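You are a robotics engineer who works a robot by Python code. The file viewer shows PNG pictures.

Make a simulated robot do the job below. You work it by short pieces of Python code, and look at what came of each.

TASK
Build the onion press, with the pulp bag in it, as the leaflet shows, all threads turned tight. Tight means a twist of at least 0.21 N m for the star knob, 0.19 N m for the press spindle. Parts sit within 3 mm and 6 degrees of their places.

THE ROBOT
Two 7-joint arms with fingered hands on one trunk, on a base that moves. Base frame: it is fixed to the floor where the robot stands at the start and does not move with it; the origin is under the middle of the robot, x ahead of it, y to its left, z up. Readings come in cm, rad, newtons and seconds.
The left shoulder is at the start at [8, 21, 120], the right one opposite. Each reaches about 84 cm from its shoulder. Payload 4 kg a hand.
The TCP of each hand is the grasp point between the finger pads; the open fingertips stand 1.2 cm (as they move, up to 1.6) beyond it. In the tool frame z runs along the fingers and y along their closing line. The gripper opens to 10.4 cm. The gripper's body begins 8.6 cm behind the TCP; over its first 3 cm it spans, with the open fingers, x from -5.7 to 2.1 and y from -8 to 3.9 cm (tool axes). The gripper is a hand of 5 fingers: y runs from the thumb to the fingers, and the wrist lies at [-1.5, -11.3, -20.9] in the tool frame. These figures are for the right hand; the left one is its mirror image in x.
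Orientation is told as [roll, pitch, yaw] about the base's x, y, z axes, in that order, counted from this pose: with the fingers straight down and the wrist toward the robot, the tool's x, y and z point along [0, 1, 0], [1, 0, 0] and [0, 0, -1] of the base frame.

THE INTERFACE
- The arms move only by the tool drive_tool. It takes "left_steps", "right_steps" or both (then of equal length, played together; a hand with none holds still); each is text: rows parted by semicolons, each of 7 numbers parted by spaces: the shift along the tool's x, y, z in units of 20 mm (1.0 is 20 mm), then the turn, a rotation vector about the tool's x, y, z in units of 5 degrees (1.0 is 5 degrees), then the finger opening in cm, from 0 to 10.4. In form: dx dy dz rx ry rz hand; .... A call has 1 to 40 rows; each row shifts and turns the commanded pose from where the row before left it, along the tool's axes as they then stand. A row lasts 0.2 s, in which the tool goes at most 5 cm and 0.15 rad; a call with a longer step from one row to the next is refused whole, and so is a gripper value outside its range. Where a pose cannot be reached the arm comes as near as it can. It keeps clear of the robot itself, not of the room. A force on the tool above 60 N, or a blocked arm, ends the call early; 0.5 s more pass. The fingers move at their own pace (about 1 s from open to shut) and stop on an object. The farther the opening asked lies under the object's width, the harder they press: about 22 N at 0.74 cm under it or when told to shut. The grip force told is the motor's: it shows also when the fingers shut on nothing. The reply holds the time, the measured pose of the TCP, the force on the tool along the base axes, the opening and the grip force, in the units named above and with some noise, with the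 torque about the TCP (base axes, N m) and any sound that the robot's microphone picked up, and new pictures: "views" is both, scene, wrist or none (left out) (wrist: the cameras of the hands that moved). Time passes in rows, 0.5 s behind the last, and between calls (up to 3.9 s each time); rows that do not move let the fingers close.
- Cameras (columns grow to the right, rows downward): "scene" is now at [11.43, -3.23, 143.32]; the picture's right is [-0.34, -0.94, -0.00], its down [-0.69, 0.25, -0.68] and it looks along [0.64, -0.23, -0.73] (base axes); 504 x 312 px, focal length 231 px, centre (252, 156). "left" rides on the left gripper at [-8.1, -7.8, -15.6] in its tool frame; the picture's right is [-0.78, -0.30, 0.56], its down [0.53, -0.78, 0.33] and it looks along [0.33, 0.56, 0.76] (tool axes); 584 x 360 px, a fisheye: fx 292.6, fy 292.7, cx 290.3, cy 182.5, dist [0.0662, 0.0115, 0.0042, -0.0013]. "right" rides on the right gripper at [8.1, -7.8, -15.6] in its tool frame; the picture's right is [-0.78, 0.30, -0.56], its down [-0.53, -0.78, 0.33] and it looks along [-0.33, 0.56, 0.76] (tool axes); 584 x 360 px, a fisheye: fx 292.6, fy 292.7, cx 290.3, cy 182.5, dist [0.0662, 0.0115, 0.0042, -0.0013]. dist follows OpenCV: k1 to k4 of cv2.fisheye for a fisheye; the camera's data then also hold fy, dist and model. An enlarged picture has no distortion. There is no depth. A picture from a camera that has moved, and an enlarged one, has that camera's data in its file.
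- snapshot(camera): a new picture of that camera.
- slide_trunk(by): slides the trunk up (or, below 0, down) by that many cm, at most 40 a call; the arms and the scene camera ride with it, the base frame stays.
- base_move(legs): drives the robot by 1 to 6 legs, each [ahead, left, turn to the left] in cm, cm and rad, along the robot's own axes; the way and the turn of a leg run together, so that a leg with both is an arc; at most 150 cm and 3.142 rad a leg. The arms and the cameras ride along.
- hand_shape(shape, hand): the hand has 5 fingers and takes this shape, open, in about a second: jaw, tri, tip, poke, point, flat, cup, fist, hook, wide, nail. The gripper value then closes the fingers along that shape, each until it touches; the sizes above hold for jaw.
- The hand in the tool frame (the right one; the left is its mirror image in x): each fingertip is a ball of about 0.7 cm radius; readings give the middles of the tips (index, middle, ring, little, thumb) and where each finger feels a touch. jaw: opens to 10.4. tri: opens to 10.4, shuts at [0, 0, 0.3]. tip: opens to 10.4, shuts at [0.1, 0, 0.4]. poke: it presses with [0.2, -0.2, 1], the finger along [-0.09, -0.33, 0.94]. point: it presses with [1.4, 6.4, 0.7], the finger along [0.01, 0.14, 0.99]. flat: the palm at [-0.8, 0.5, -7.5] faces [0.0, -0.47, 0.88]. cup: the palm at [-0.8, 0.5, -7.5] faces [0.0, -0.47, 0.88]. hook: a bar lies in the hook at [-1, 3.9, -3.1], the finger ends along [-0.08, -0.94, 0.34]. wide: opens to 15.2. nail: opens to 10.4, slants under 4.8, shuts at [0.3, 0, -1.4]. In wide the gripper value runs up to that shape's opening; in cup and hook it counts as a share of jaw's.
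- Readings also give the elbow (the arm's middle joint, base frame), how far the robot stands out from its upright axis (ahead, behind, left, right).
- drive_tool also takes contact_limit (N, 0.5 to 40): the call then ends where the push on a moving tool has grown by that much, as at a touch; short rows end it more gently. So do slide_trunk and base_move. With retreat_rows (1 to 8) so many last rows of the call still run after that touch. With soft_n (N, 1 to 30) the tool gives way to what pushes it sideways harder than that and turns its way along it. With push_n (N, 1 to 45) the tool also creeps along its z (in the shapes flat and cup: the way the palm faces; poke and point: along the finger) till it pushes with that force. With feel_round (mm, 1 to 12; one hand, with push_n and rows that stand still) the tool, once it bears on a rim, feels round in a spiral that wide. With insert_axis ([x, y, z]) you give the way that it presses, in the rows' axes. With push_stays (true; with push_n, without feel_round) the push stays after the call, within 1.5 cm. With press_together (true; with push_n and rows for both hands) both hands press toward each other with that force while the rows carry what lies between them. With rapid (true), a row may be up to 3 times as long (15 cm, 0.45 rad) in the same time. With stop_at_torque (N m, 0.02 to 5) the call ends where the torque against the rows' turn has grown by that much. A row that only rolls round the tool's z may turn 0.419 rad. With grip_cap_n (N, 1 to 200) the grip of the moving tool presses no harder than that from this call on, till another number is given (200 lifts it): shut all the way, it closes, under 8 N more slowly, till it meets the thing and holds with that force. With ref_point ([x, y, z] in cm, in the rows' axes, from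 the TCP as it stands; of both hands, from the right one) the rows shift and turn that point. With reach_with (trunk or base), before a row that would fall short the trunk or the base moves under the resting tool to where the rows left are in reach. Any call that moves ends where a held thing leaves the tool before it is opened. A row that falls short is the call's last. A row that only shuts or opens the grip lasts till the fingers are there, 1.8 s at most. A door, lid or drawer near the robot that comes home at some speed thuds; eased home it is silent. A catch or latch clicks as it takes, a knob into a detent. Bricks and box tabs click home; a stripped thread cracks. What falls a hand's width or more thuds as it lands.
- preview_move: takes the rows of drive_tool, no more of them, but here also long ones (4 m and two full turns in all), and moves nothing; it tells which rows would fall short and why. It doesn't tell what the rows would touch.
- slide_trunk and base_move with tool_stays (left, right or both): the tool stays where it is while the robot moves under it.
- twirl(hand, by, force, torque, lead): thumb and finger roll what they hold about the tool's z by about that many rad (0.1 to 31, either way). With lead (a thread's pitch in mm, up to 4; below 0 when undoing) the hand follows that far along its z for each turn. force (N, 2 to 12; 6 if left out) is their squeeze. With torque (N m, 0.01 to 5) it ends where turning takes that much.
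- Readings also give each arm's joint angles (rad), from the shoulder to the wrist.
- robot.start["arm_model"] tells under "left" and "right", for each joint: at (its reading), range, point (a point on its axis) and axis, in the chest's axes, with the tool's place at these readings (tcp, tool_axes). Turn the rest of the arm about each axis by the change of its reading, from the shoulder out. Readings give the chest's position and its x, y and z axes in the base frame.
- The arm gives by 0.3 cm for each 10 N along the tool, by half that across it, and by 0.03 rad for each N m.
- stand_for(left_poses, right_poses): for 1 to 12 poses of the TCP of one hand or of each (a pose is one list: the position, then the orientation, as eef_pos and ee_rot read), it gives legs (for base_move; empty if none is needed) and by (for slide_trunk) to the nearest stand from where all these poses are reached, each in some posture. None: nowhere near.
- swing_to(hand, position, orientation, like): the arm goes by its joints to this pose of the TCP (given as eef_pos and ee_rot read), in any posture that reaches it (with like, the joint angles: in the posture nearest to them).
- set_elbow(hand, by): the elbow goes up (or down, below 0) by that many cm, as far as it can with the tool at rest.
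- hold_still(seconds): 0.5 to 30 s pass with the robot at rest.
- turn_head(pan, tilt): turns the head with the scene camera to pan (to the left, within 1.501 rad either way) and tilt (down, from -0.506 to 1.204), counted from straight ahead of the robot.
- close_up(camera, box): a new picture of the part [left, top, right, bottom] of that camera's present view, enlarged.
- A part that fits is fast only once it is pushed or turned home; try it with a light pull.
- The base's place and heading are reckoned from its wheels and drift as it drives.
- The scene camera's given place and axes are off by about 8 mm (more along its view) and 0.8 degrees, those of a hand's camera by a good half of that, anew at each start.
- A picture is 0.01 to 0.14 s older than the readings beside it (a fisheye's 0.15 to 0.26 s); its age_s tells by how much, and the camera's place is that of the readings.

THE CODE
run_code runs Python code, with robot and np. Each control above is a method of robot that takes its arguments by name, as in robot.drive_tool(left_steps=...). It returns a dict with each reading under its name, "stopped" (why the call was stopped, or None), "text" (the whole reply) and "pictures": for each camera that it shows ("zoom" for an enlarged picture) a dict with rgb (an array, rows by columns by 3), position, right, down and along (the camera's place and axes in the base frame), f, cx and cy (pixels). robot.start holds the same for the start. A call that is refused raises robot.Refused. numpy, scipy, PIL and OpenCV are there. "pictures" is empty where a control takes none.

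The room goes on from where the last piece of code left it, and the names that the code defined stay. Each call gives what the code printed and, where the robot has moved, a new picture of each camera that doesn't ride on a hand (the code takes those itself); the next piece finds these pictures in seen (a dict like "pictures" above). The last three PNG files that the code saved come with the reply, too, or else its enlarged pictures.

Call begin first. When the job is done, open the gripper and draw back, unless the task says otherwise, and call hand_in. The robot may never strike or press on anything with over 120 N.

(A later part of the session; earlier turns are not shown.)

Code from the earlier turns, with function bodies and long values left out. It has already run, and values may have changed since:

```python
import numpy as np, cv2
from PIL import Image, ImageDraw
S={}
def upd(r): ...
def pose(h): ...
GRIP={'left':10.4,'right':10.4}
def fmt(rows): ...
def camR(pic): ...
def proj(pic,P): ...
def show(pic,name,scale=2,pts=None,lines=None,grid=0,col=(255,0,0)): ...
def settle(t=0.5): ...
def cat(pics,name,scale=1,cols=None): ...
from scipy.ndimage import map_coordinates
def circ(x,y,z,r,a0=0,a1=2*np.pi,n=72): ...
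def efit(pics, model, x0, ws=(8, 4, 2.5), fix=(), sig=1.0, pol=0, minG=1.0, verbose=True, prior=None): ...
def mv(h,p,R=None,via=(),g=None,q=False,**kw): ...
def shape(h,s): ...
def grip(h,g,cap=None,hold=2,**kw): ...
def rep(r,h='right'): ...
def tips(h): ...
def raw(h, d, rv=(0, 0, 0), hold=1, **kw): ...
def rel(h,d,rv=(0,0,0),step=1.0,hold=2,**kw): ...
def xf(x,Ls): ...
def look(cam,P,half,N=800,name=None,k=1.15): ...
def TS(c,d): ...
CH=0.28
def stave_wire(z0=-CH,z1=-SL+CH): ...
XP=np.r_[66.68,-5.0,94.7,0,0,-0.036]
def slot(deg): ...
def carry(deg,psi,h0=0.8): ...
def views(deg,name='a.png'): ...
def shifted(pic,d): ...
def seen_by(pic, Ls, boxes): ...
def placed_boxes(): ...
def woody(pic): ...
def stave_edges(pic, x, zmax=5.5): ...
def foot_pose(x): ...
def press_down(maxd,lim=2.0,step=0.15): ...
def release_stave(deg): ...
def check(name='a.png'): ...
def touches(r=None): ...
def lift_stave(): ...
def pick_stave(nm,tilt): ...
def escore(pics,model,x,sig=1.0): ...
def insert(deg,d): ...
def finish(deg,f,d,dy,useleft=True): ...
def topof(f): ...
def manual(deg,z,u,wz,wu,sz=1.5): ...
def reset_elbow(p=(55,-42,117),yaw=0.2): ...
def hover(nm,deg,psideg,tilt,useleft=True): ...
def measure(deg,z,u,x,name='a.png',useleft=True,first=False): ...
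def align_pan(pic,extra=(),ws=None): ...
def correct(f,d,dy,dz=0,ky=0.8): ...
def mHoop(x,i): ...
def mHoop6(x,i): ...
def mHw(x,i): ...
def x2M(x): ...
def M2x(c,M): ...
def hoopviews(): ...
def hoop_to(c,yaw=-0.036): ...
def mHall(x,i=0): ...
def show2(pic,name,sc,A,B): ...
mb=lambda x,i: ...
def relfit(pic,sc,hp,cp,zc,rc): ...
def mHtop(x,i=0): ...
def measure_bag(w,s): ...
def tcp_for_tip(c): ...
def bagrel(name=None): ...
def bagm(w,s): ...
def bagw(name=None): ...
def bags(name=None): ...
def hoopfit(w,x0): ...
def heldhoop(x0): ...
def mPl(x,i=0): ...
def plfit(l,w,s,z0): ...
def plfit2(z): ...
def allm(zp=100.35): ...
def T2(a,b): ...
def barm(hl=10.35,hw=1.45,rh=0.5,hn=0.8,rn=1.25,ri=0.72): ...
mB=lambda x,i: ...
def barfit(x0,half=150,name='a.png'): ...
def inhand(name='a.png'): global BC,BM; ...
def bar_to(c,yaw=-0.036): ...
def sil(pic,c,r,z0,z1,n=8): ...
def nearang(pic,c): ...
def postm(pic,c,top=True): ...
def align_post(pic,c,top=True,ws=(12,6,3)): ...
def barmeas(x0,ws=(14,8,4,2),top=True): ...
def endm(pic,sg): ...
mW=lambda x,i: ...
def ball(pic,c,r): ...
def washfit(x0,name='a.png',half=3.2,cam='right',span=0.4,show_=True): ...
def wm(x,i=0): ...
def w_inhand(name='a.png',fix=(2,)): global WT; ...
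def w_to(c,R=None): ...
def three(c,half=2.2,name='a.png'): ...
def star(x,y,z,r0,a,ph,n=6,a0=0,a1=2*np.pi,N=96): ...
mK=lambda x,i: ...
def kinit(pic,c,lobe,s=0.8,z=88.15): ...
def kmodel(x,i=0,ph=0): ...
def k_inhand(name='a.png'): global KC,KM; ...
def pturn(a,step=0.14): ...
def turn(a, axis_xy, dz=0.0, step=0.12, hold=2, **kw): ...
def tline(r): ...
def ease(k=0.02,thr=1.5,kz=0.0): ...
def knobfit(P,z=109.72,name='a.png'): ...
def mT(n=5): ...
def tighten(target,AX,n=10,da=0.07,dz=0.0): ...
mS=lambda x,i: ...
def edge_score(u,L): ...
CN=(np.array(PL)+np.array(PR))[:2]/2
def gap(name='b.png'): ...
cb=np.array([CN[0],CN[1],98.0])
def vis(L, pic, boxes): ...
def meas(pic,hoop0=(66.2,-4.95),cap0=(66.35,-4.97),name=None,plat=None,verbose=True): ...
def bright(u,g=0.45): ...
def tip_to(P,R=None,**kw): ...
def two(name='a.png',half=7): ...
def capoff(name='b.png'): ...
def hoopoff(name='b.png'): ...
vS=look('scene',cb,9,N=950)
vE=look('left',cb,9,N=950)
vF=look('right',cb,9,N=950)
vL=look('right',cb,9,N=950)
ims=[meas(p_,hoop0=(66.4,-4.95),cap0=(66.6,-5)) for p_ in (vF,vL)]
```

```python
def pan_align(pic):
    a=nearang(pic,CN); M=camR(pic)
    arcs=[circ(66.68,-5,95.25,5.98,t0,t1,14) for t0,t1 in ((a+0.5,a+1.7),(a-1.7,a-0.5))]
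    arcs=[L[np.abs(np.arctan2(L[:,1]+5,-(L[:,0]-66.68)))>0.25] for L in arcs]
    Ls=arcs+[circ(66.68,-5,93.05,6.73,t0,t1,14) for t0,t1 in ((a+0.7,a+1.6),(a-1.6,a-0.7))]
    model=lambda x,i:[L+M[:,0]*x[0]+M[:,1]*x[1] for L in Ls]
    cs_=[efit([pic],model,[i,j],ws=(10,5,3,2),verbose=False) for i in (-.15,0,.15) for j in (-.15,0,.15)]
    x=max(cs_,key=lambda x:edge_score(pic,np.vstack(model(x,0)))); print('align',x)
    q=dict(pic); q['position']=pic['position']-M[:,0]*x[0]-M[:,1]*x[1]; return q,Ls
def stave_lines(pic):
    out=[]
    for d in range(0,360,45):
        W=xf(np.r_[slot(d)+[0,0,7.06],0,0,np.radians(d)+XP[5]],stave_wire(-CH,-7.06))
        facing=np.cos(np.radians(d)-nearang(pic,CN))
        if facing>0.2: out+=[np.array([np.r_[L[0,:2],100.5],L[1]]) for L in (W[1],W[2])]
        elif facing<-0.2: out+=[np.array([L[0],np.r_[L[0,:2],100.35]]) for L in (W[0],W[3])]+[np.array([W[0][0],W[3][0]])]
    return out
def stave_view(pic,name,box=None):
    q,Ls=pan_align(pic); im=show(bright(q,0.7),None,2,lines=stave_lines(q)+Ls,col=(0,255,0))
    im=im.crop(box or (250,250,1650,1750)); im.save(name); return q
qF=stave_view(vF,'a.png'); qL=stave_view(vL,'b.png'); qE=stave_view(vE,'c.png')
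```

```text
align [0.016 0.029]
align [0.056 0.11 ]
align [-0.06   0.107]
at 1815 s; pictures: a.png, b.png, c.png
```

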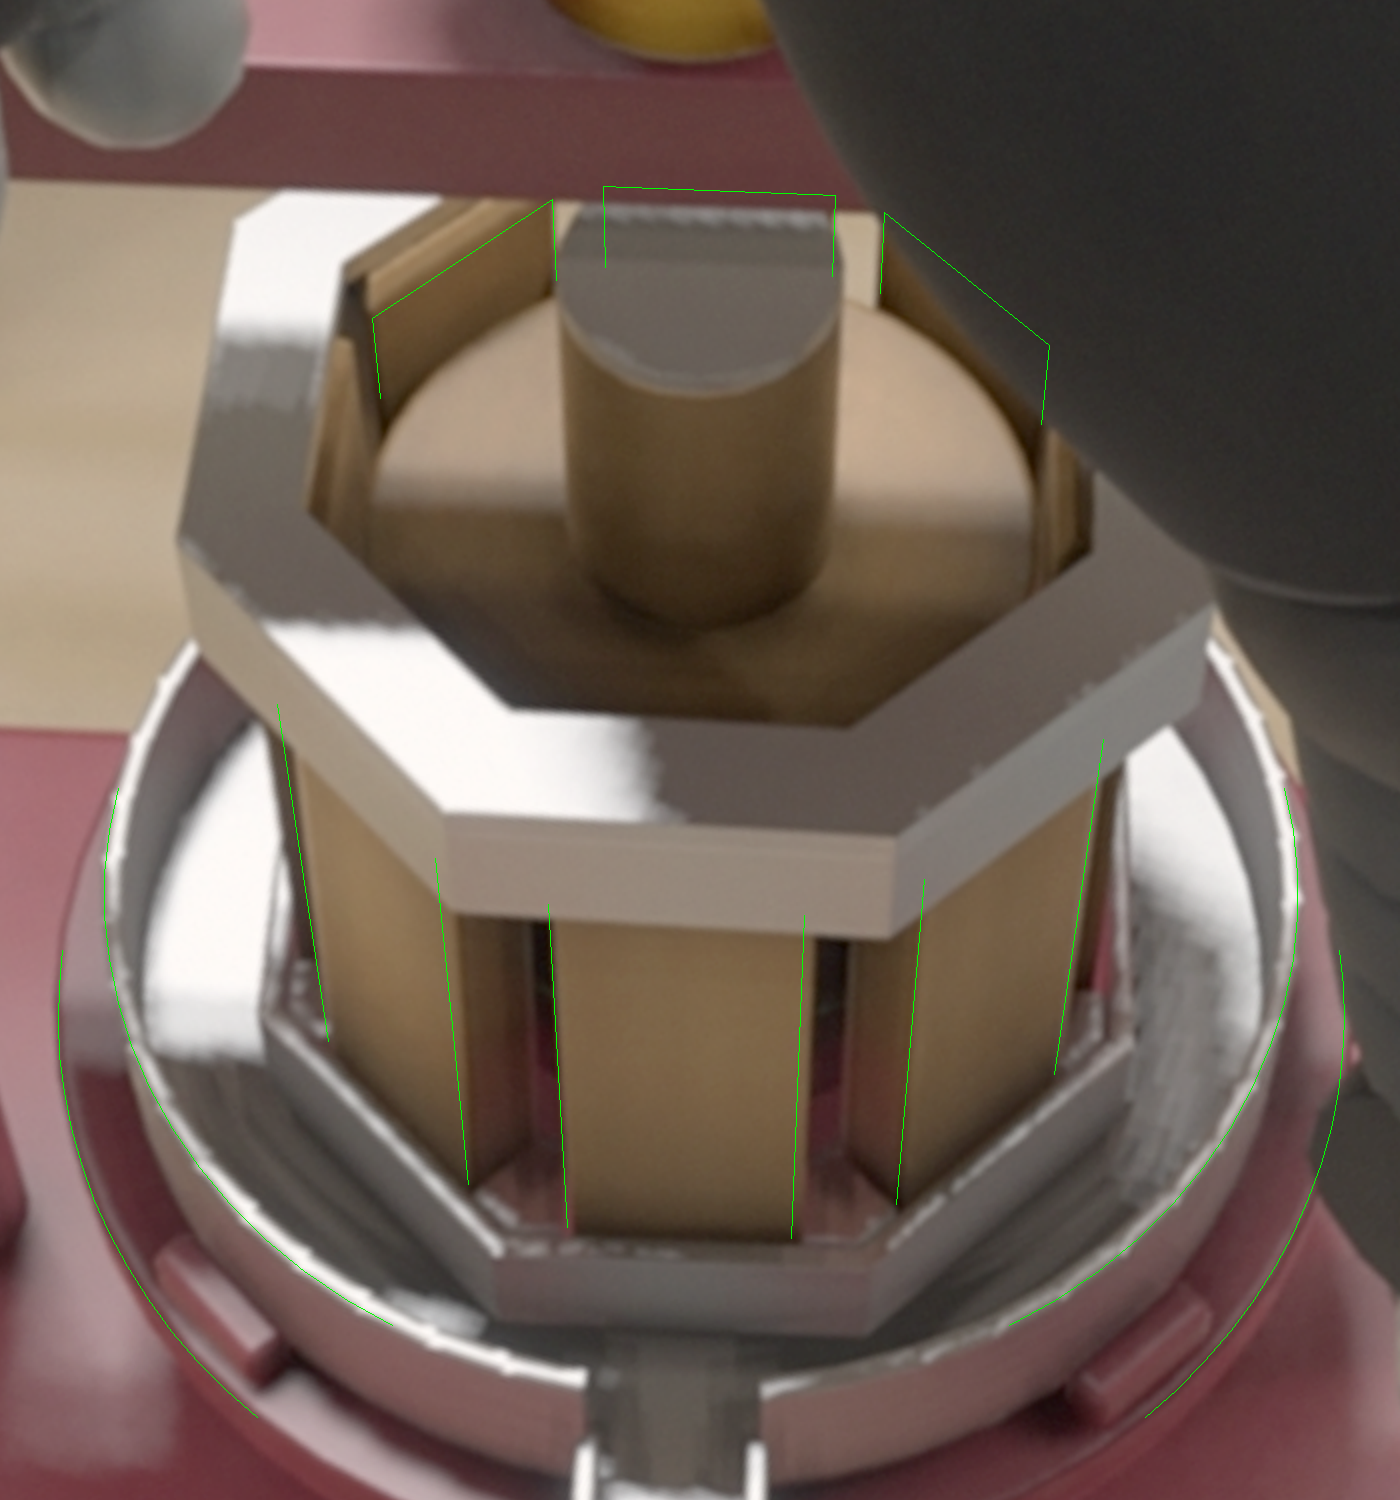

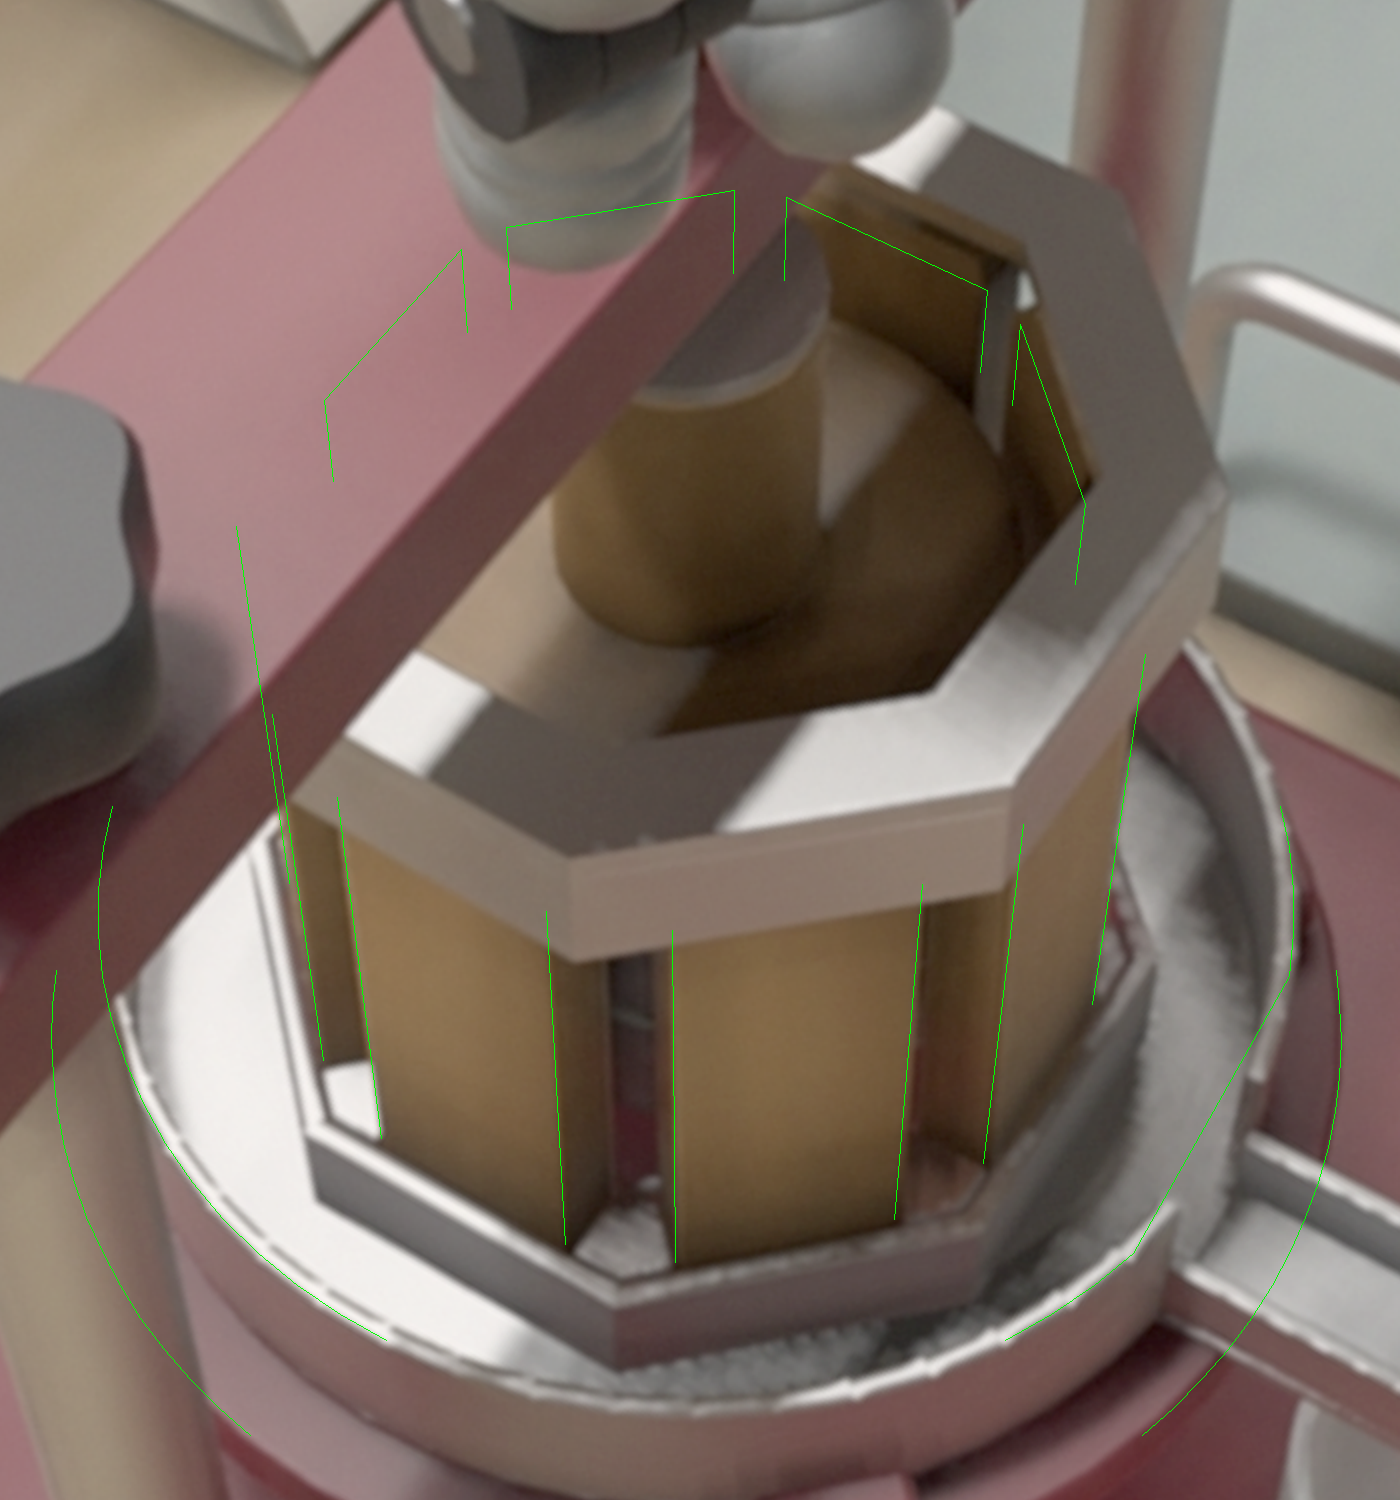

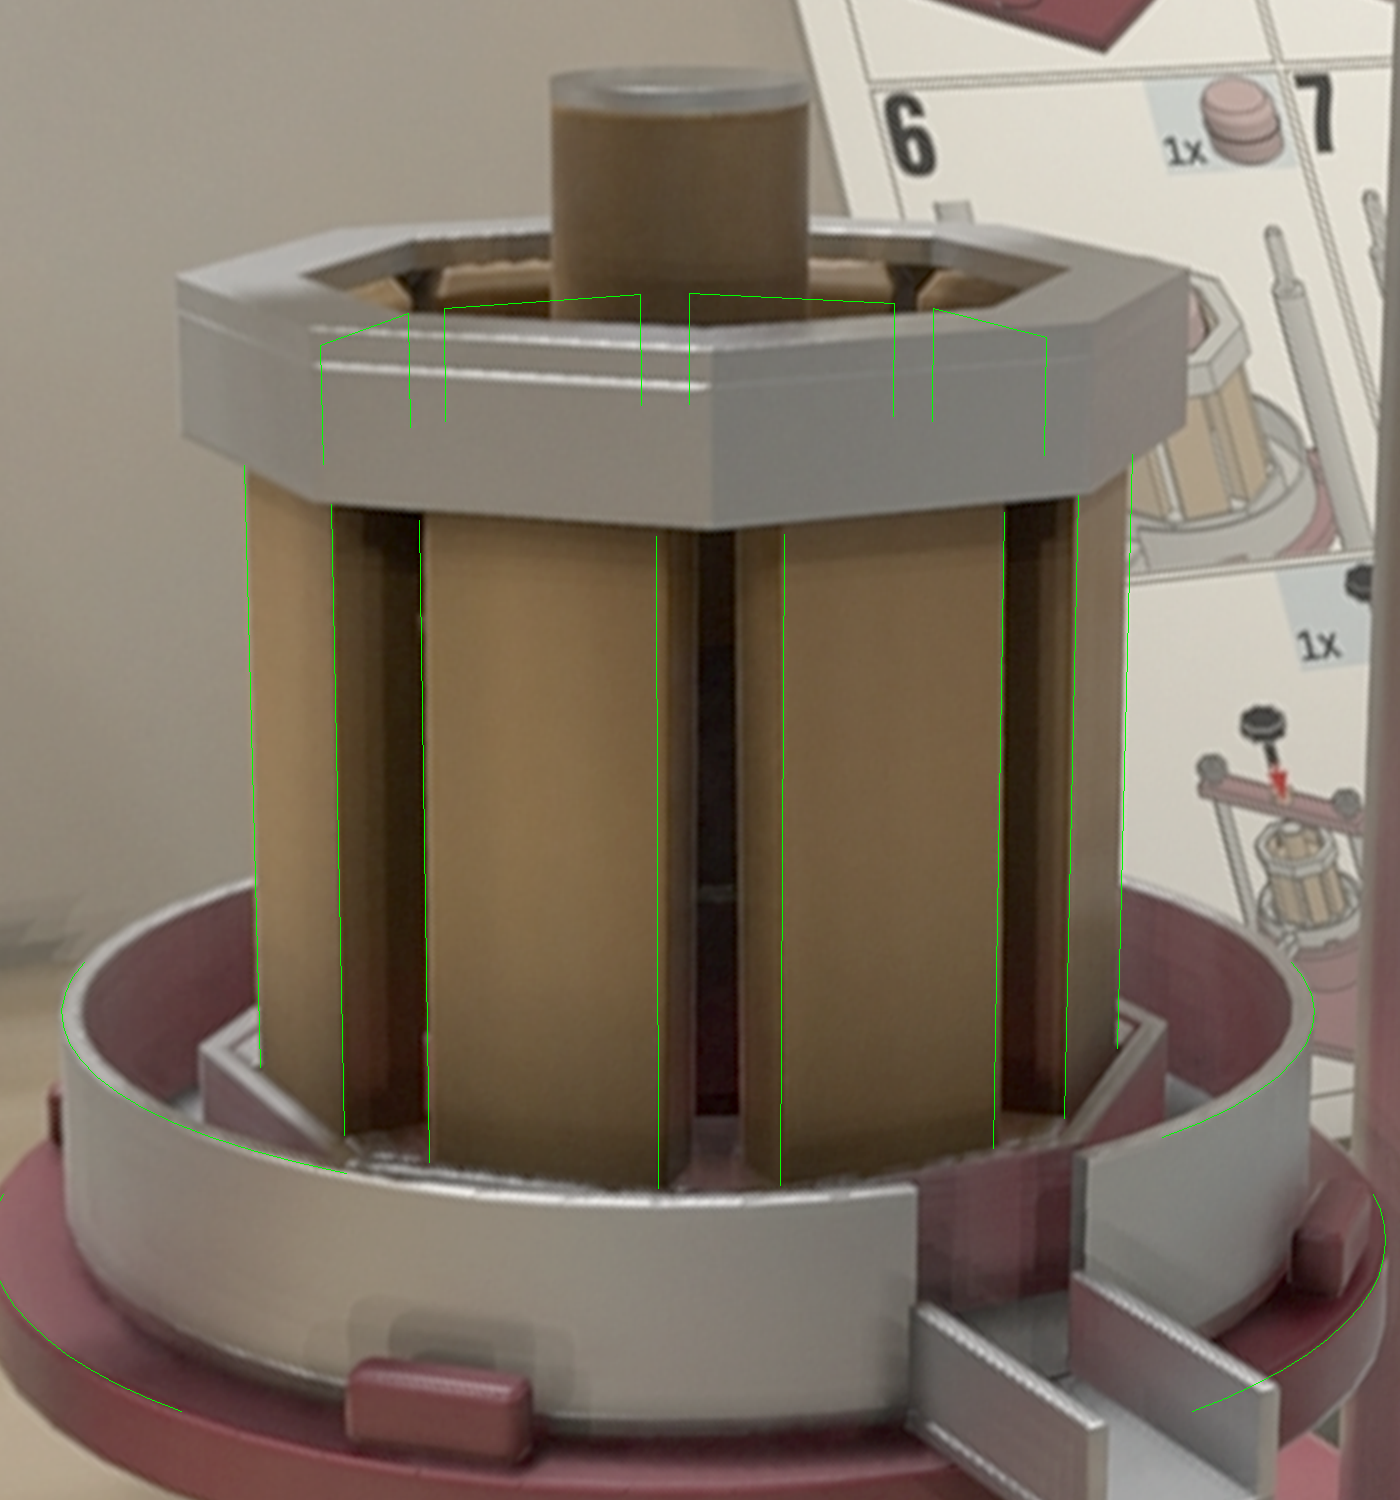

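```python
grip('right',7.2)
mv('right',[58,-3,119.5],0.8,via=[([57,2,119.5],-0.3)],step=2.0)
mv('right',[CN[0]+0.05,CN[1]+0.1,117.2],1.2,via=[([CN[0],CN[1],119.5],1.2)],step=1.5); settle()
def headfit(z,name='a.png',c0=None):
    c0=np.array([CN[0]+0.05,CN[1]+0.1]) if c0 is None else c0
    u=look('right',[c0[0],c0[1],z],4.2,N=800); best=None
    for ph in np.arange(0,np.pi/4,0.1):
        x=efit([u],mS,[c0[0],c0[1],z,2.415,0.144,ph],ws=(16,10,5,3),fix=(2,3,4),verbose=False); sc=edge_score(u,mS(x,0)[0])
        if best is None or sc>best[0]: best=(sc,x)
    x=efit([u],mS,best[1],ws=(4,3),fix=(2,4),verbose=False); x[5]%=np.pi/4; print('head',x,'score %.2f'%best[0]); show(u,name,1,lines=mS(x,0)); return x
xh=headfit(114.0)
```

```text
right_eef_pos: [58.58, 2.93, 113.06] | right_ee_rot: [-0.001, 0.0, -0.507] | right_contact_force: [-0.2, 0.0, -0.4] | right_mean force: [-0.01, -0.31, 0.16] | right_torque: [0.01, 0.0, -0.01] | right_width: 7.11 | right_grip_force: 0.0 | right_fingertips: [[0.84, 4.36, 0.4], [-0.85, 4.3, 0.39], [-2.49, -0.76, -5.42], [-3.6, -0.79, -6.26], [-0.01, -4.35, 0.3]]
right at [58.03, -3.11, 119.52] [0.001, 0.006, 0.802] err [ 0.03 -0.11  0.02] elbow [48.24, -41.97, 136.5] q [0.14, 1.808, -1.436, 1.524, 1.424, -1.192, 0.663] w 7.11 gf 0.1
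right at [66.62, -5.06, 117.12] [0.0, -0.002, 1.196] err [-0.005 -0.155 -0.08 ] elbow [48.96, -41.68, 130.81] q [0.133, 1.614, -1.328, 1.129, 1.637, -1.171, -0.215] w 7.11 gf 0.1
head [ 66.73   -5.033 114.      2.413   0.144   0.689] score 3.18
at 1825 s; pictures: scene, a.png
```

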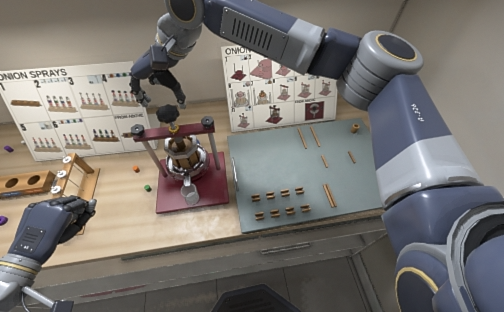

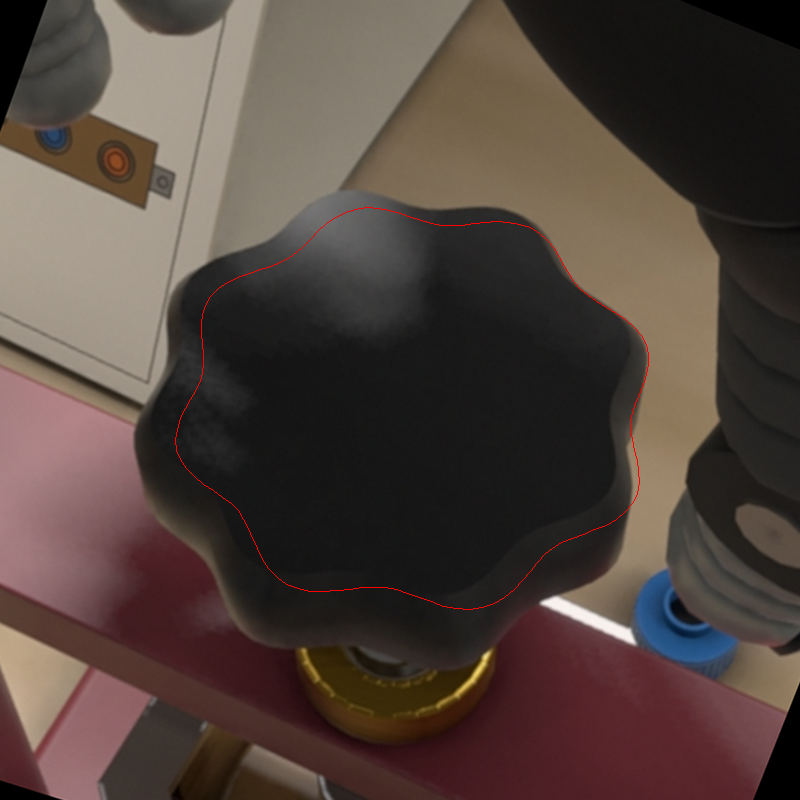

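```python
def headfit(z,name='a.png',c0=None,phs=None):
    c0=np.array([CN[0]+0.05,CN[1]+0.1]) if c0 is None else c0
    u=look('right',[c0[0],c0[1],z],4.2,N=800); 
    g=cv2.GaussianBlur(u['rgb'].astype(np.float32).mean(2),(0,0),2.0); G=np.sqrt(np.hypot(cv2.Sobel(g,cv2.CV_32F,1,0),cv2.Sobel(g,cv2.CV_32F,0,1)))
    best=(-1,None)
    for ph in (np.arange(0,np.pi/4,0.04) if phs is None else phs):
        for dx in np.arange(-0.4,0.41,0.05):
            for dy in np.arange(-0.4,0.41,0.05):
                x=[c0[0]+dx,c0[1]+dy,z,2.415,0.144,ph]; uv=proj(u,star(*x,n=8,N=64)); sc=map_coordinates(G,[uv[:,1]-.5,uv[:,0]-.5],order=1).mean()
                if sc>best[0]: best=(sc,x)
    x=efit([u],mS,best[1],ws=(4,3),fix=(2,4),verbose=False); x[5]%=np.pi/4; print('head',x,'score %.2f'%best[0]); show(u,name,1,lines=mS(x,0)); return x
xh=headfit(114.0,phs=np.arange(0.6,0.8,0.03))
```

```text
head [ 66.823  -4.737 114.      2.444   0.144   0.665] score 4.44
at 1825 s; pictures: a.png
```

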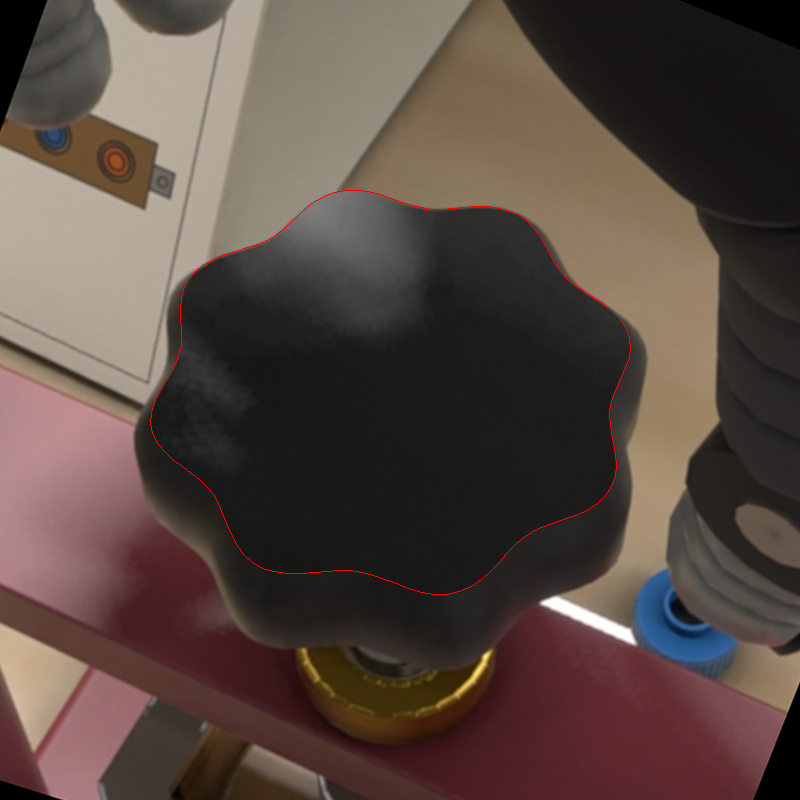

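```python
SP=dict(ax=np.array([66.65,-4.8]),z=113.9,y0=1.058,tot=0.0)
def sp_grab(cap=7,g=3.5):
    mv('right',[*SP['ax'],SP['z']],SP['y0'],step=0.6,q=True,contact_limit=4)
    upd(robot.drive_tool(right_steps=fmt([[0]*6+[5.3]]*2)))
    upd(robot.drive_tool(right_steps=fmt([[0]*6+[4.3]]*2),grip_cap_n=3))
    GRIP['right']=g; r=upd(robot.drive_tool(right_steps=fmt([[0]*6+[g]]*3),grip_cap_n=cap))
    print('grab',r['right_eef_pos'],'F',r['right_mean force'],'w',r['right_width'],'gf',r['right_grip_force'],'tips',[t[:2] for t in np.array(r['right_fingertips'])[[0,1,4]].tolist()]); return r
def sp_stroke(a=np.pi/2,n=2,lim=0.12):
    r=sp_grab(); y_start=S['right_ee_rot'][2]; ax=pose('right')[0][:2].copy(); st=None
    for k in range(n):
        r=turn(a/n,ax,dz=-a/n*0.0637,step=0.1,hold=3,stop_at_torque=lim); tline(r)
        if r['stopped']: st=r['stopped']; break
        F=np.array(r['right_mean force']); d=np.array([F[0]*0.03,F[1]*0.03,F[2]*0.03])
        if k<n-1 and np.linalg.norm(F)>2.0: raw('right',d,hold=0); ax=ax+d[:2]
    da=y_start-S['right_ee_rot'][2]; SP['tot']+=da; SP['z']-=da*0.0637
    y=S['right_ee_rot'][2]; SP['y0']=y+np.floor((1.3-y)/(np.pi/4))*np.pi/4
    if st is None:
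        GRIP['right']=6.7; upd(robot.drive_tool(right_steps=fmt([[0]*6+[6.7]]*3)))
    print('total',SP); return st
grip('right',6.9)
for i in range(3):
    if sp_stroke(): break
gap()
```

```text
right_eef_pos: [66.61, -4.89, 117.17] | right_ee_rot: [0.0, -0.002, 1.196] | right_contact_force: [0.2, 0.0, 0.4] | right_mean force: [0.14, -0.03, 0.23] | right_torque: [0.02, -0.05, -0.01] | right_width: 6.81 | right_grip_force: 0.1 | right_fingertips: [[0.93, 4.17, 0.39], [-0.91, 4.15, 0.32], [-2.49, -0.76, -5.42], [-3.79, -0.79, -6.08], [-0.01, -4.18, 0.38]]
grab [66.71, -4.85, 113.94] F [-0.14, -0.58, -0.02] w 4.54 gf 6.9 tips [[0.77, 2.95], [-0.9, 3.04], [-0.04, -3.11]]
pos [66.68, -4.81, 113.74] rot [-0.001, 0.002, 0.274] F [0.03, 0.0, 1.4] T [-0.02, -0.01, 0.01] w 4.53 gf 7.3 | None []
pos [66.62, -4.78, 113.79] rot [-0.002, -0.004, -0.513] F [-0.5, -1.63, 1.99] T [-0.05, -0.03, 0.04] w 4.58 gf 6.9 | None []
total {'ax': array([66.65, -4.8 ]), 'z': 113.79979990000001, 'y0': np.float64(1.0577963267948967), 'tot': 1.573}
grab [66.57, -4.85, 113.73] F [-0.89, -0.92, 0.15] w 4.57 gf 7.2 tips [[0.81, 3.07], [-0.89, 2.97], [-0.08, -3.11]]
pos [66.61, -4.83, 113.71] rot [0.005, 0.002, 0.27] F [-0.62, -0.73, 0.3] T [-0.03, 0.0, 0.05] w 4.54 gf 7.1 | None []
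pos [66.56, -4.79, 113.62] rot [0.005, 0.001, -0.509] F [0.24, -1.65, 2.01] T [0.0, -0.03, 0.04] w 4.51 gf 6.9 | None []
total {'ax': array([66.65, -4.8 ]), 'z': 113.69972720000001, 'y0': np.float64(1.0617963267948967), 'tot': 3.144}
grab [66.68, -4.81, 113.73] F [0.2, -0.03, 0.02] w 4.55 gf 7.4 tips [[0.83, 2.93], [-0.87, 2.99], [0.03, -3.13]]
pos [66.69, -4.81, 113.69] rot [0.005, 0.004, 0.276] F [0.97, -0.36, 0.11] T [-0.03, -0.02, 0.03] w 4.54 gf 7.4 | None []
pos [66.58, -4.91, 113.57] rot [0.006, -0.001, -0.506] F [-0.33, -1.69, 1.47] T [-0.02, -0.03, 0.07] w 4.48 gf 7.4 | None []
total {'ax': array([66.65, -4.8 ]), 'z': 113.59965450000001, 'y0': np.float64(1.0647963267948966), 'tot': 4.715}
at 1865 s; pictures: scene, b.png
```

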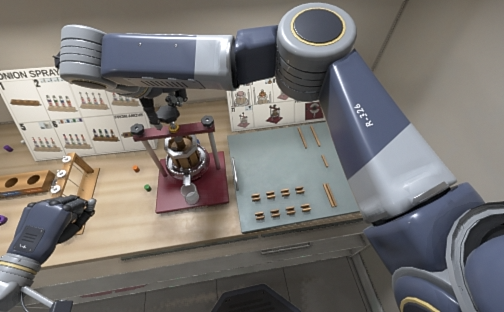

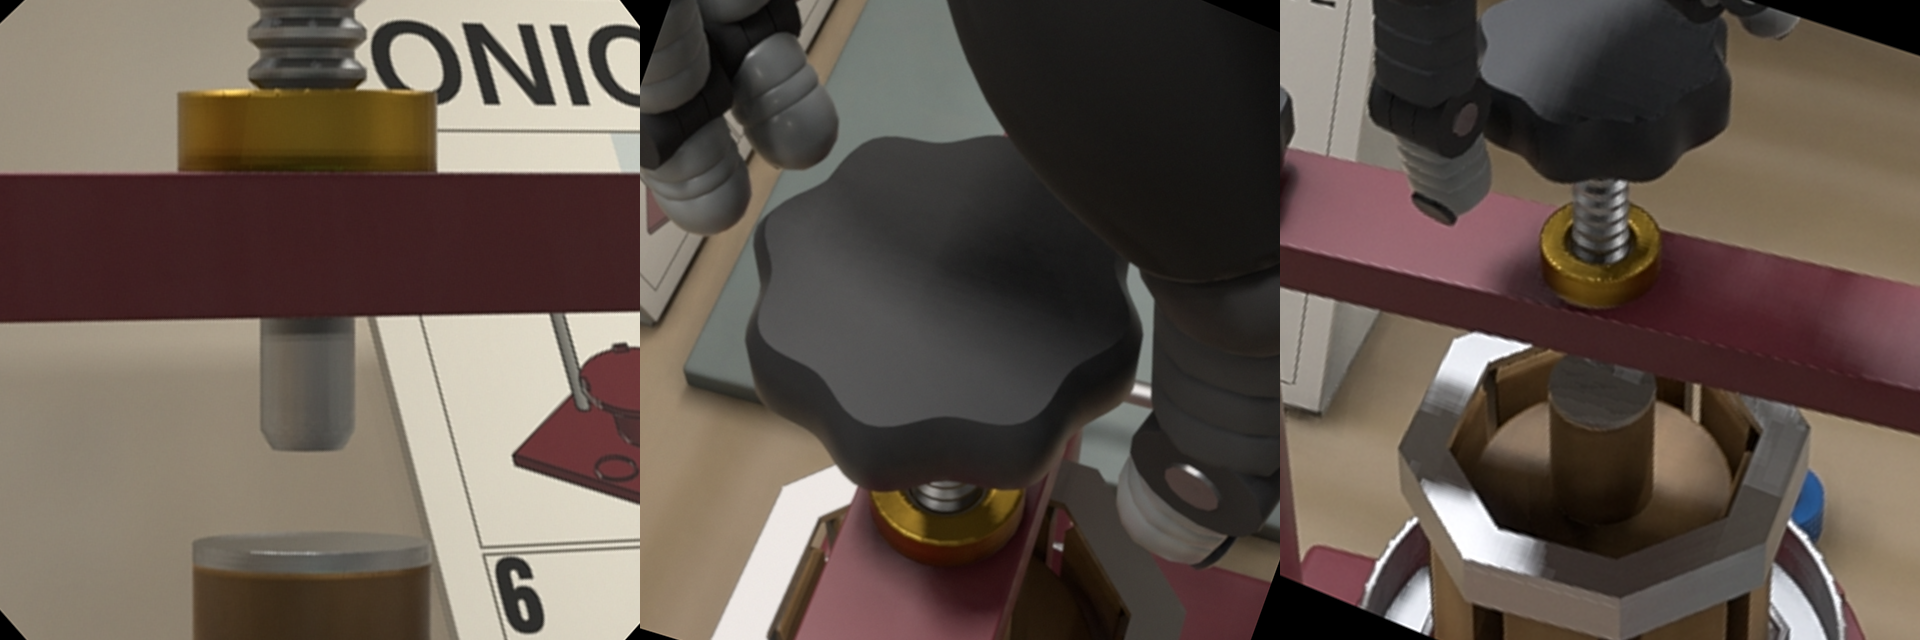

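```python
for i in range(8):
    if sp_stroke(): break
gap()
```

```text
grab [66.59, -4.89, 113.55] F [-0.04, -0.21, -0.15] w 4.58 gf 7.1 tips [[0.79, 3.02], [-0.88, 3.14], [-0.05, -3.01]]
pos [66.7, -4.75, 113.63] rot [-0.006, 0.0, 0.28] F [-0.73, -0.66, -0.13] T [0.0, -0.01, 0.03] w 4.53 gf 7.0 | None []
pos [66.7, -4.8, 113.44] rot [-0.006, 0.003, -0.507] F [-1.58, -1.17, 0.79] T [-0.03, 0.0, 0.03] w 4.57 gf 6.7 | None []
total {'ax': array([66.65, -4.8 ]), 'z': 113.49939070000002, 'y0': np.float64(1.0637963267948964), 'tot': 6.289}
grab [66.66, -4.83, 113.52] F [-0.14, 0.02, 0.03] w 4.53 gf 7.0 tips [[0.85, 2.89], [-0.91, 3.05], [-0.09, -3.1]]
pos [66.66, -4.82, 113.44] rot [-0.002, 0.001, 0.285] F [1.23, 0.06, 1.65] T [0.03, -0.06, 0.06] w 4.53 gf 6.6 | None []
pos [66.69, -4.81, 113.41] rot [0.0, 0.007, -0.5] F [-0.84, -2.99, 1.33] T [-0.03, 0.01, 0.06] w 4.5 gf 6.7 | None []
total {'ax': array([66.65, -4.8 ]), 'z': 113.39970020000003, 'y0': np.float64(1.0707963267948966), 'tot': 7.853999999999999}
grab [66.55, -4.75, 113.3] F [0.17, -0.09, -0.15] w 4.51 gf 7.0 tips [[0.83, 2.85], [-0.85, 2.95], [0.01, -3.1]]
pos [66.53, -4.76, 113.27] rot [-0.002, -0.001, 0.291] F [2.23, 0.37, -0.15] T [0.02, 0.03, 0.05] w 4.56 gf 6.5 | None []
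pos [66.66, -4.76, 113.19] rot [-0.006, 0.004, -0.493] F [0.53, -0.24, 1.46] T [0.01, 0.02, 0.03] w 4.55 gf 7.0 | None []
total {'ax': array([66.65, -4.8 ]), 'z': 113.29994600000002, 'y0': np.float64(1.0777963267948967), 'tot': 9.419999999999998}
grab [66.7, -4.78, 113.38] F [-0.26, -0.73, -0.19] w 4.51 gf 6.8 tips [[0.94, 3.0], [-0.95, 2.93], [0.01, -3.1]]
pos [66.69, -4.85, 113.25] rot [0.009, 0.002, 0.293] F [-0.15, -0.18, 0.01] T [0.03, 0.02, 0.07] w 4.48 gf 6.8 | None []
pos [66.69, -4.9, 113.11] rot [0.01, 0.002, -0.492] F [0.2, -0.62, 1.48] T [0.0, 0.0, 0.03] w 4.46 gf 7.4 | None []
total {'ax': array([66.65, -4.8 ]), 'z': 113.20019180000001, 'y0': np.float64(1.0787963267948966), 'tot': 10.985999999999999}
grab [66.65, -4.81, 113.22] F [-0.03, -0.24, 0.07] w 4.55 gf 6.7 tips [[0.72, 3.0], [-0.9, 3.04], [-0.04, -3.1]]
pos [66.69, -4.98, 113.22] rot [-0.002, 0.0, 0.292] F [-0.66, -0.73, 1.64] T [0.0, 0.01, 0.03] w 4.51 gf 7.7 | None []
pos [66.48, -4.82, 113.22] rot [0.0, -0.001, -0.489] F [1.99, -0.88, 0.42] T [-0.02, -0.02, 0.05] w 4.51 gf 6.6 | None []
total {'ax': array([66.65, -4.8 ]), 'z': 113.1004376, 'y0': np.float64(1.0817963267948967), 'tot': 12.552}
grab [66.6, -4.81, 113.15] F [-0.52, -0.98, 0.08] w 4.53 gf 6.8 tips [[0.78, 2.93], [-0.81, 3.04], [-0.05, -3.15]]
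pos [66.68, -4.73, 113.11] rot [0.004, 0.0, 0.294] F [-0.76, -1.06, 2.79] T [0.02, -0.01, 0.04] w 4.53 gf 6.7 | None []
pos [66.71, -4.82, 113.0] rot [0.002, 0.0, -0.483] F [0.24, -0.37, 1.64] T [-0.01, -0.01, 0.03] w 4.51 gf 6.4 | None []
total {'ax': array([66.65, -4.8 ]), 'z': 113.00087450000001, 'y0': np.float64(1.0877963267948965), 'tot': 14.115}
grab [66.74, -4.78, 112.97] F [-0.12, 0.15, -0.04] w 4.55 gf 6.6 tips [[0.72, 2.95], [-0.89, 3.05], [0.05, -3.03]]
pos [66.71, -4.91, 112.97] rot [0.004, 0.002, 0.303] F [-0.44, -0.9, 1.43] T [0.01, 0.06, 0.06] w 4.51 gf 7.1 | None []
pos [66.62, -4.85, 112.75] rot [0.0, 0.0, -0.478] F [-0.72, -2.66, 1.72] T [-0.02, 0.0, 0.04] w 4.61 gf 6.8 | None []
total {'ax': array([66.65, -4.8 ]), 'z': 112.90143880000001, 'y0': np.float64(1.0927963267948966), 'tot': 15.676}
grab [66.66, -4.7, 112.89] F [0.03, -0.12, 0.09] w 4.51 gf 7.1 tips [[0.79, 3.07], [-0.8, 3.08], [-0.13, -3.11]]
pos [66.65, -4.92, 112.85] rot [0.001, 0.002, 0.312] F [-0.38, -0.13, 1.14] T [0.03, -0.05, 0.02] w 4.55 gf 6.5 | None []
pos [66.56, -4.89, 112.74] rot [0.002, -0.002, -0.475] F [2.3, -1.6, 1.94] T [-0.02, -0.05, 0.03] w 4.59 gf 7.3 | None []
total {'ax': array([66.65, -4.8 ]), 'z': 112.80142980000001, 'y0': np.float64(1.0957963267948965), 'tot': 17.246}
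at 1981 s; pictures: scene, b.png
```

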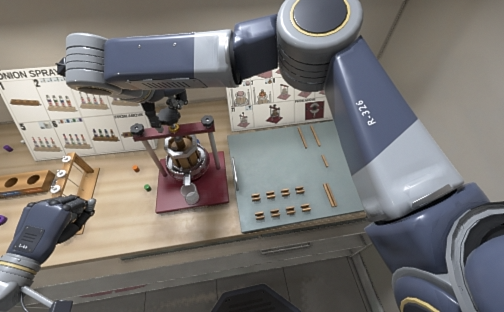

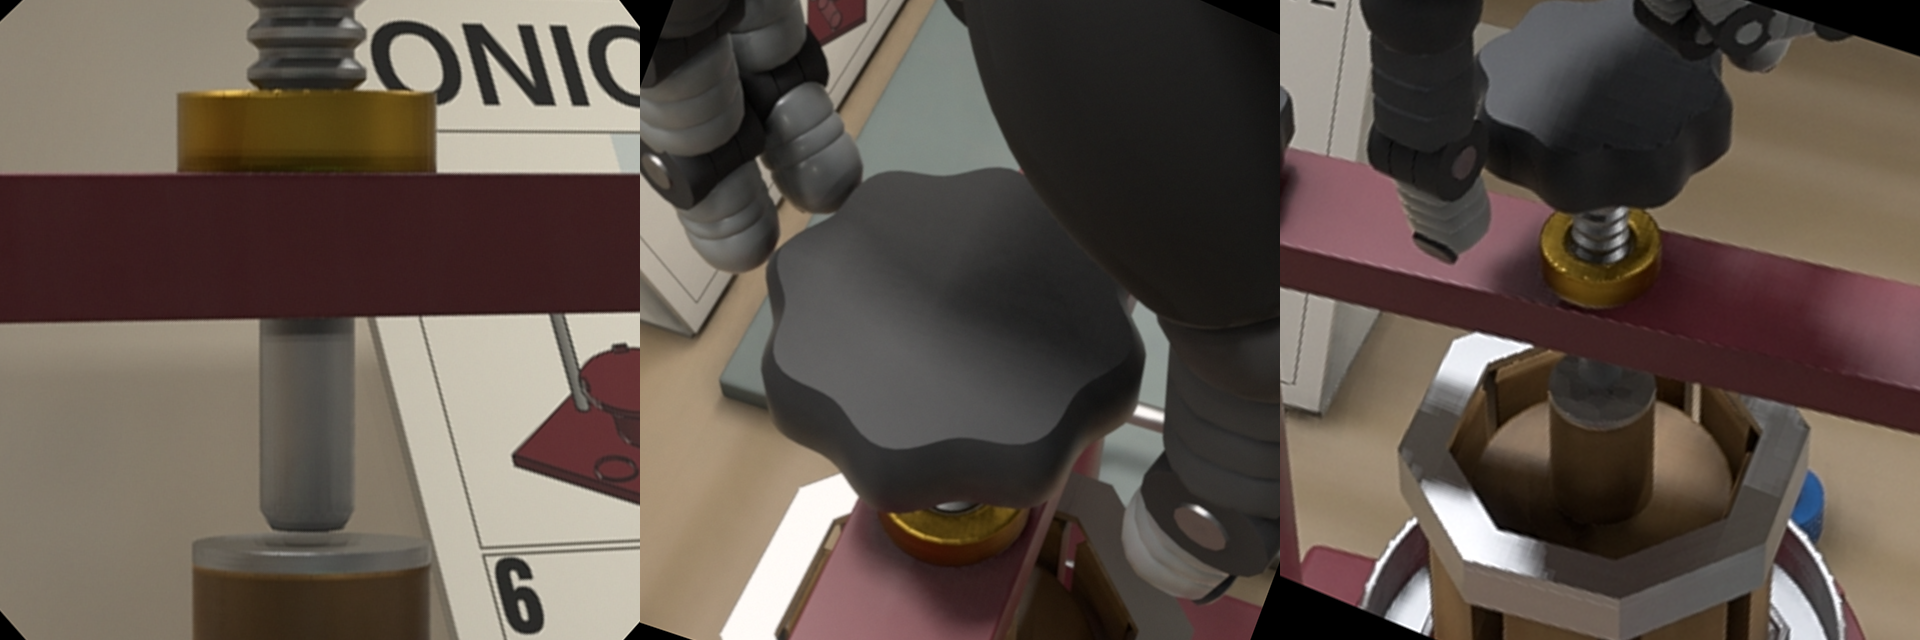

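```python
st=sp_stroke()
if st is None:
    SP['y0']-=0.02
    sp_grab(); grip('right',2.0,cap=16); F,d=ease(); AX=pose('right')[0][:2].copy(); print(mT(3))
    AX=tighten(0.12,AX,6,da=0.15,dz=-0.15*0.0637)
gap()
```

```text
grab [66.66, -4.87, 112.87] F [-0.21, 0.16, 0.05] w 4.54 gf 6.8 tips [[0.91, 2.92], [-0.78, 3.11], [-0.02, -3.11]]
pos [66.52, -4.81, 112.97] rot [0.001, -0.001, 0.319] F [0.4, -0.73, 0.16] T [0.01, 0.04, 0.19] w 4.49 gf 7.1 | stopped in row 10 (right hand): the torque grew by the amount asked; the commanded pose is now the measured one []
total {'ax': array([66.65, -4.8 ]), 'z': 112.75199860000001, 'y0': np.float64(1.1043981633974482), 'tot': 18.022}
at 1990 s; pictures: scene, b.png
```

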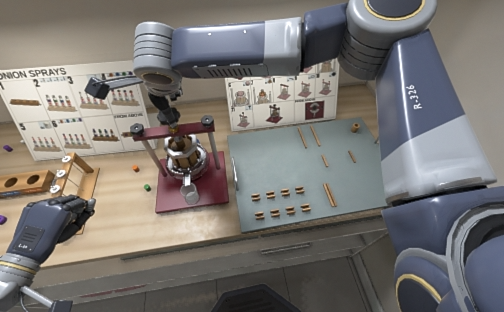

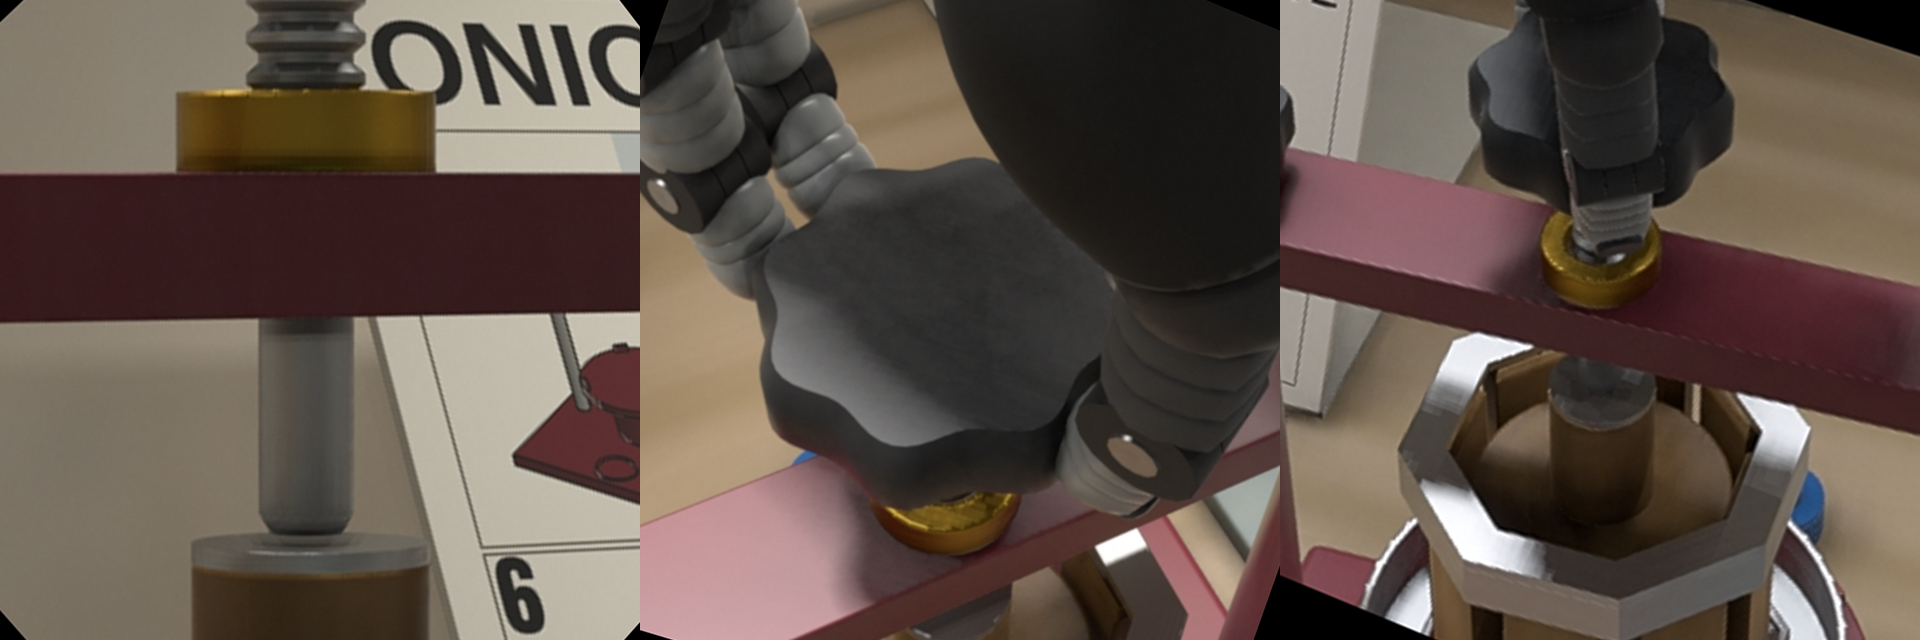

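```python
print(mT(4))
grip('right',2.0,cap=18); F,d=ease(); AX=pose('right')[0][:2].copy(); print(F,mT(3))
AX=tighten(0.27,AX,6,da=0.06,dz=-0.06*0.0637)
print(mT(6)); rep(S)
gap()
```

```text
(array([ 0.013, -0.052,  0.17 ]), array([ 0.797, -0.48 ,  0.125]))
right_eef_pos: [66.46, -4.86, 112.69] | right_ee_rot: [0.004, -0.001, 0.316] | right_contact_force: [1.2, -1.0, -0.2] | right_mean force: [1.34, -1.37, 0.15] | right_torque: [-0.03, 0.0, 0.16] | right_width: 4.25 | right_grip_force: 17.8 | right_fingertips: [[0.89, 2.75, 0.41], [-0.77, 2.97, 0.43], [-2.49, -0.51, -6.62], [-3.67, -0.48, -7.1], [0.01, -3.03, 0.29]] | right_touch: [[0.82, 2.37, 0.33], [-0.67, 2.64, 0.45], -, -, [0.1, -2.52, 0.29]]
[ 1.07 -1.59  0.24] (array([-0.017, -0.003,  0.143]), array([ 0.823, -0.787,  1.127]))
0 yaw 0.268 pos [66.47, -4.89, 112.68] T [0.01 0.02 0.19] F [ 0.025 -0.05   0.03 ] w 4.24 gf 18.2 None []
1 yaw 0.208 pos [66.47, -4.89, 112.68] T [-0.005 -0.04   0.235] F [-0.3    0.325  0.015] w 4.23 gf 18.5 None []
2 yaw 0.145 pos [66.41, -4.89, 112.7] T [0.025 0.    0.285] F [ 1.605 -0.415  0.03 ] w 4.11 gf 18.1 None []
(array([ 0.025, -0.01 ,  0.293]), array([ 2.112, -0.813,  0.175]))
right_eef_pos: [66.41, -4.9, 112.7] | right_ee_rot: [0.002, -0.003, 0.147] | right_contact_force: [2.1, -1.7, -0.1] | right_mean force: [2.34, -0.73, 0.13] | right_torque: [0.05, 0.01, 0.28] | right_width: 4.16 | right_grip_force: 18.4 | right_fingertips: [[0.8, 2.87, 0.4], [-0.9, 3.0, 0.38], [-2.49, -0.51, -6.62], [-3.67, -0.48, -7.1], [0.05, -3.0, 0.26]] | right_touch: [[0.76, 2.51, 0.4], [-0.57, 2.65, 0.38], -, -, [0.03, -2.51, 0.28]]
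at 2004 s; pictures: scene, b.png
```

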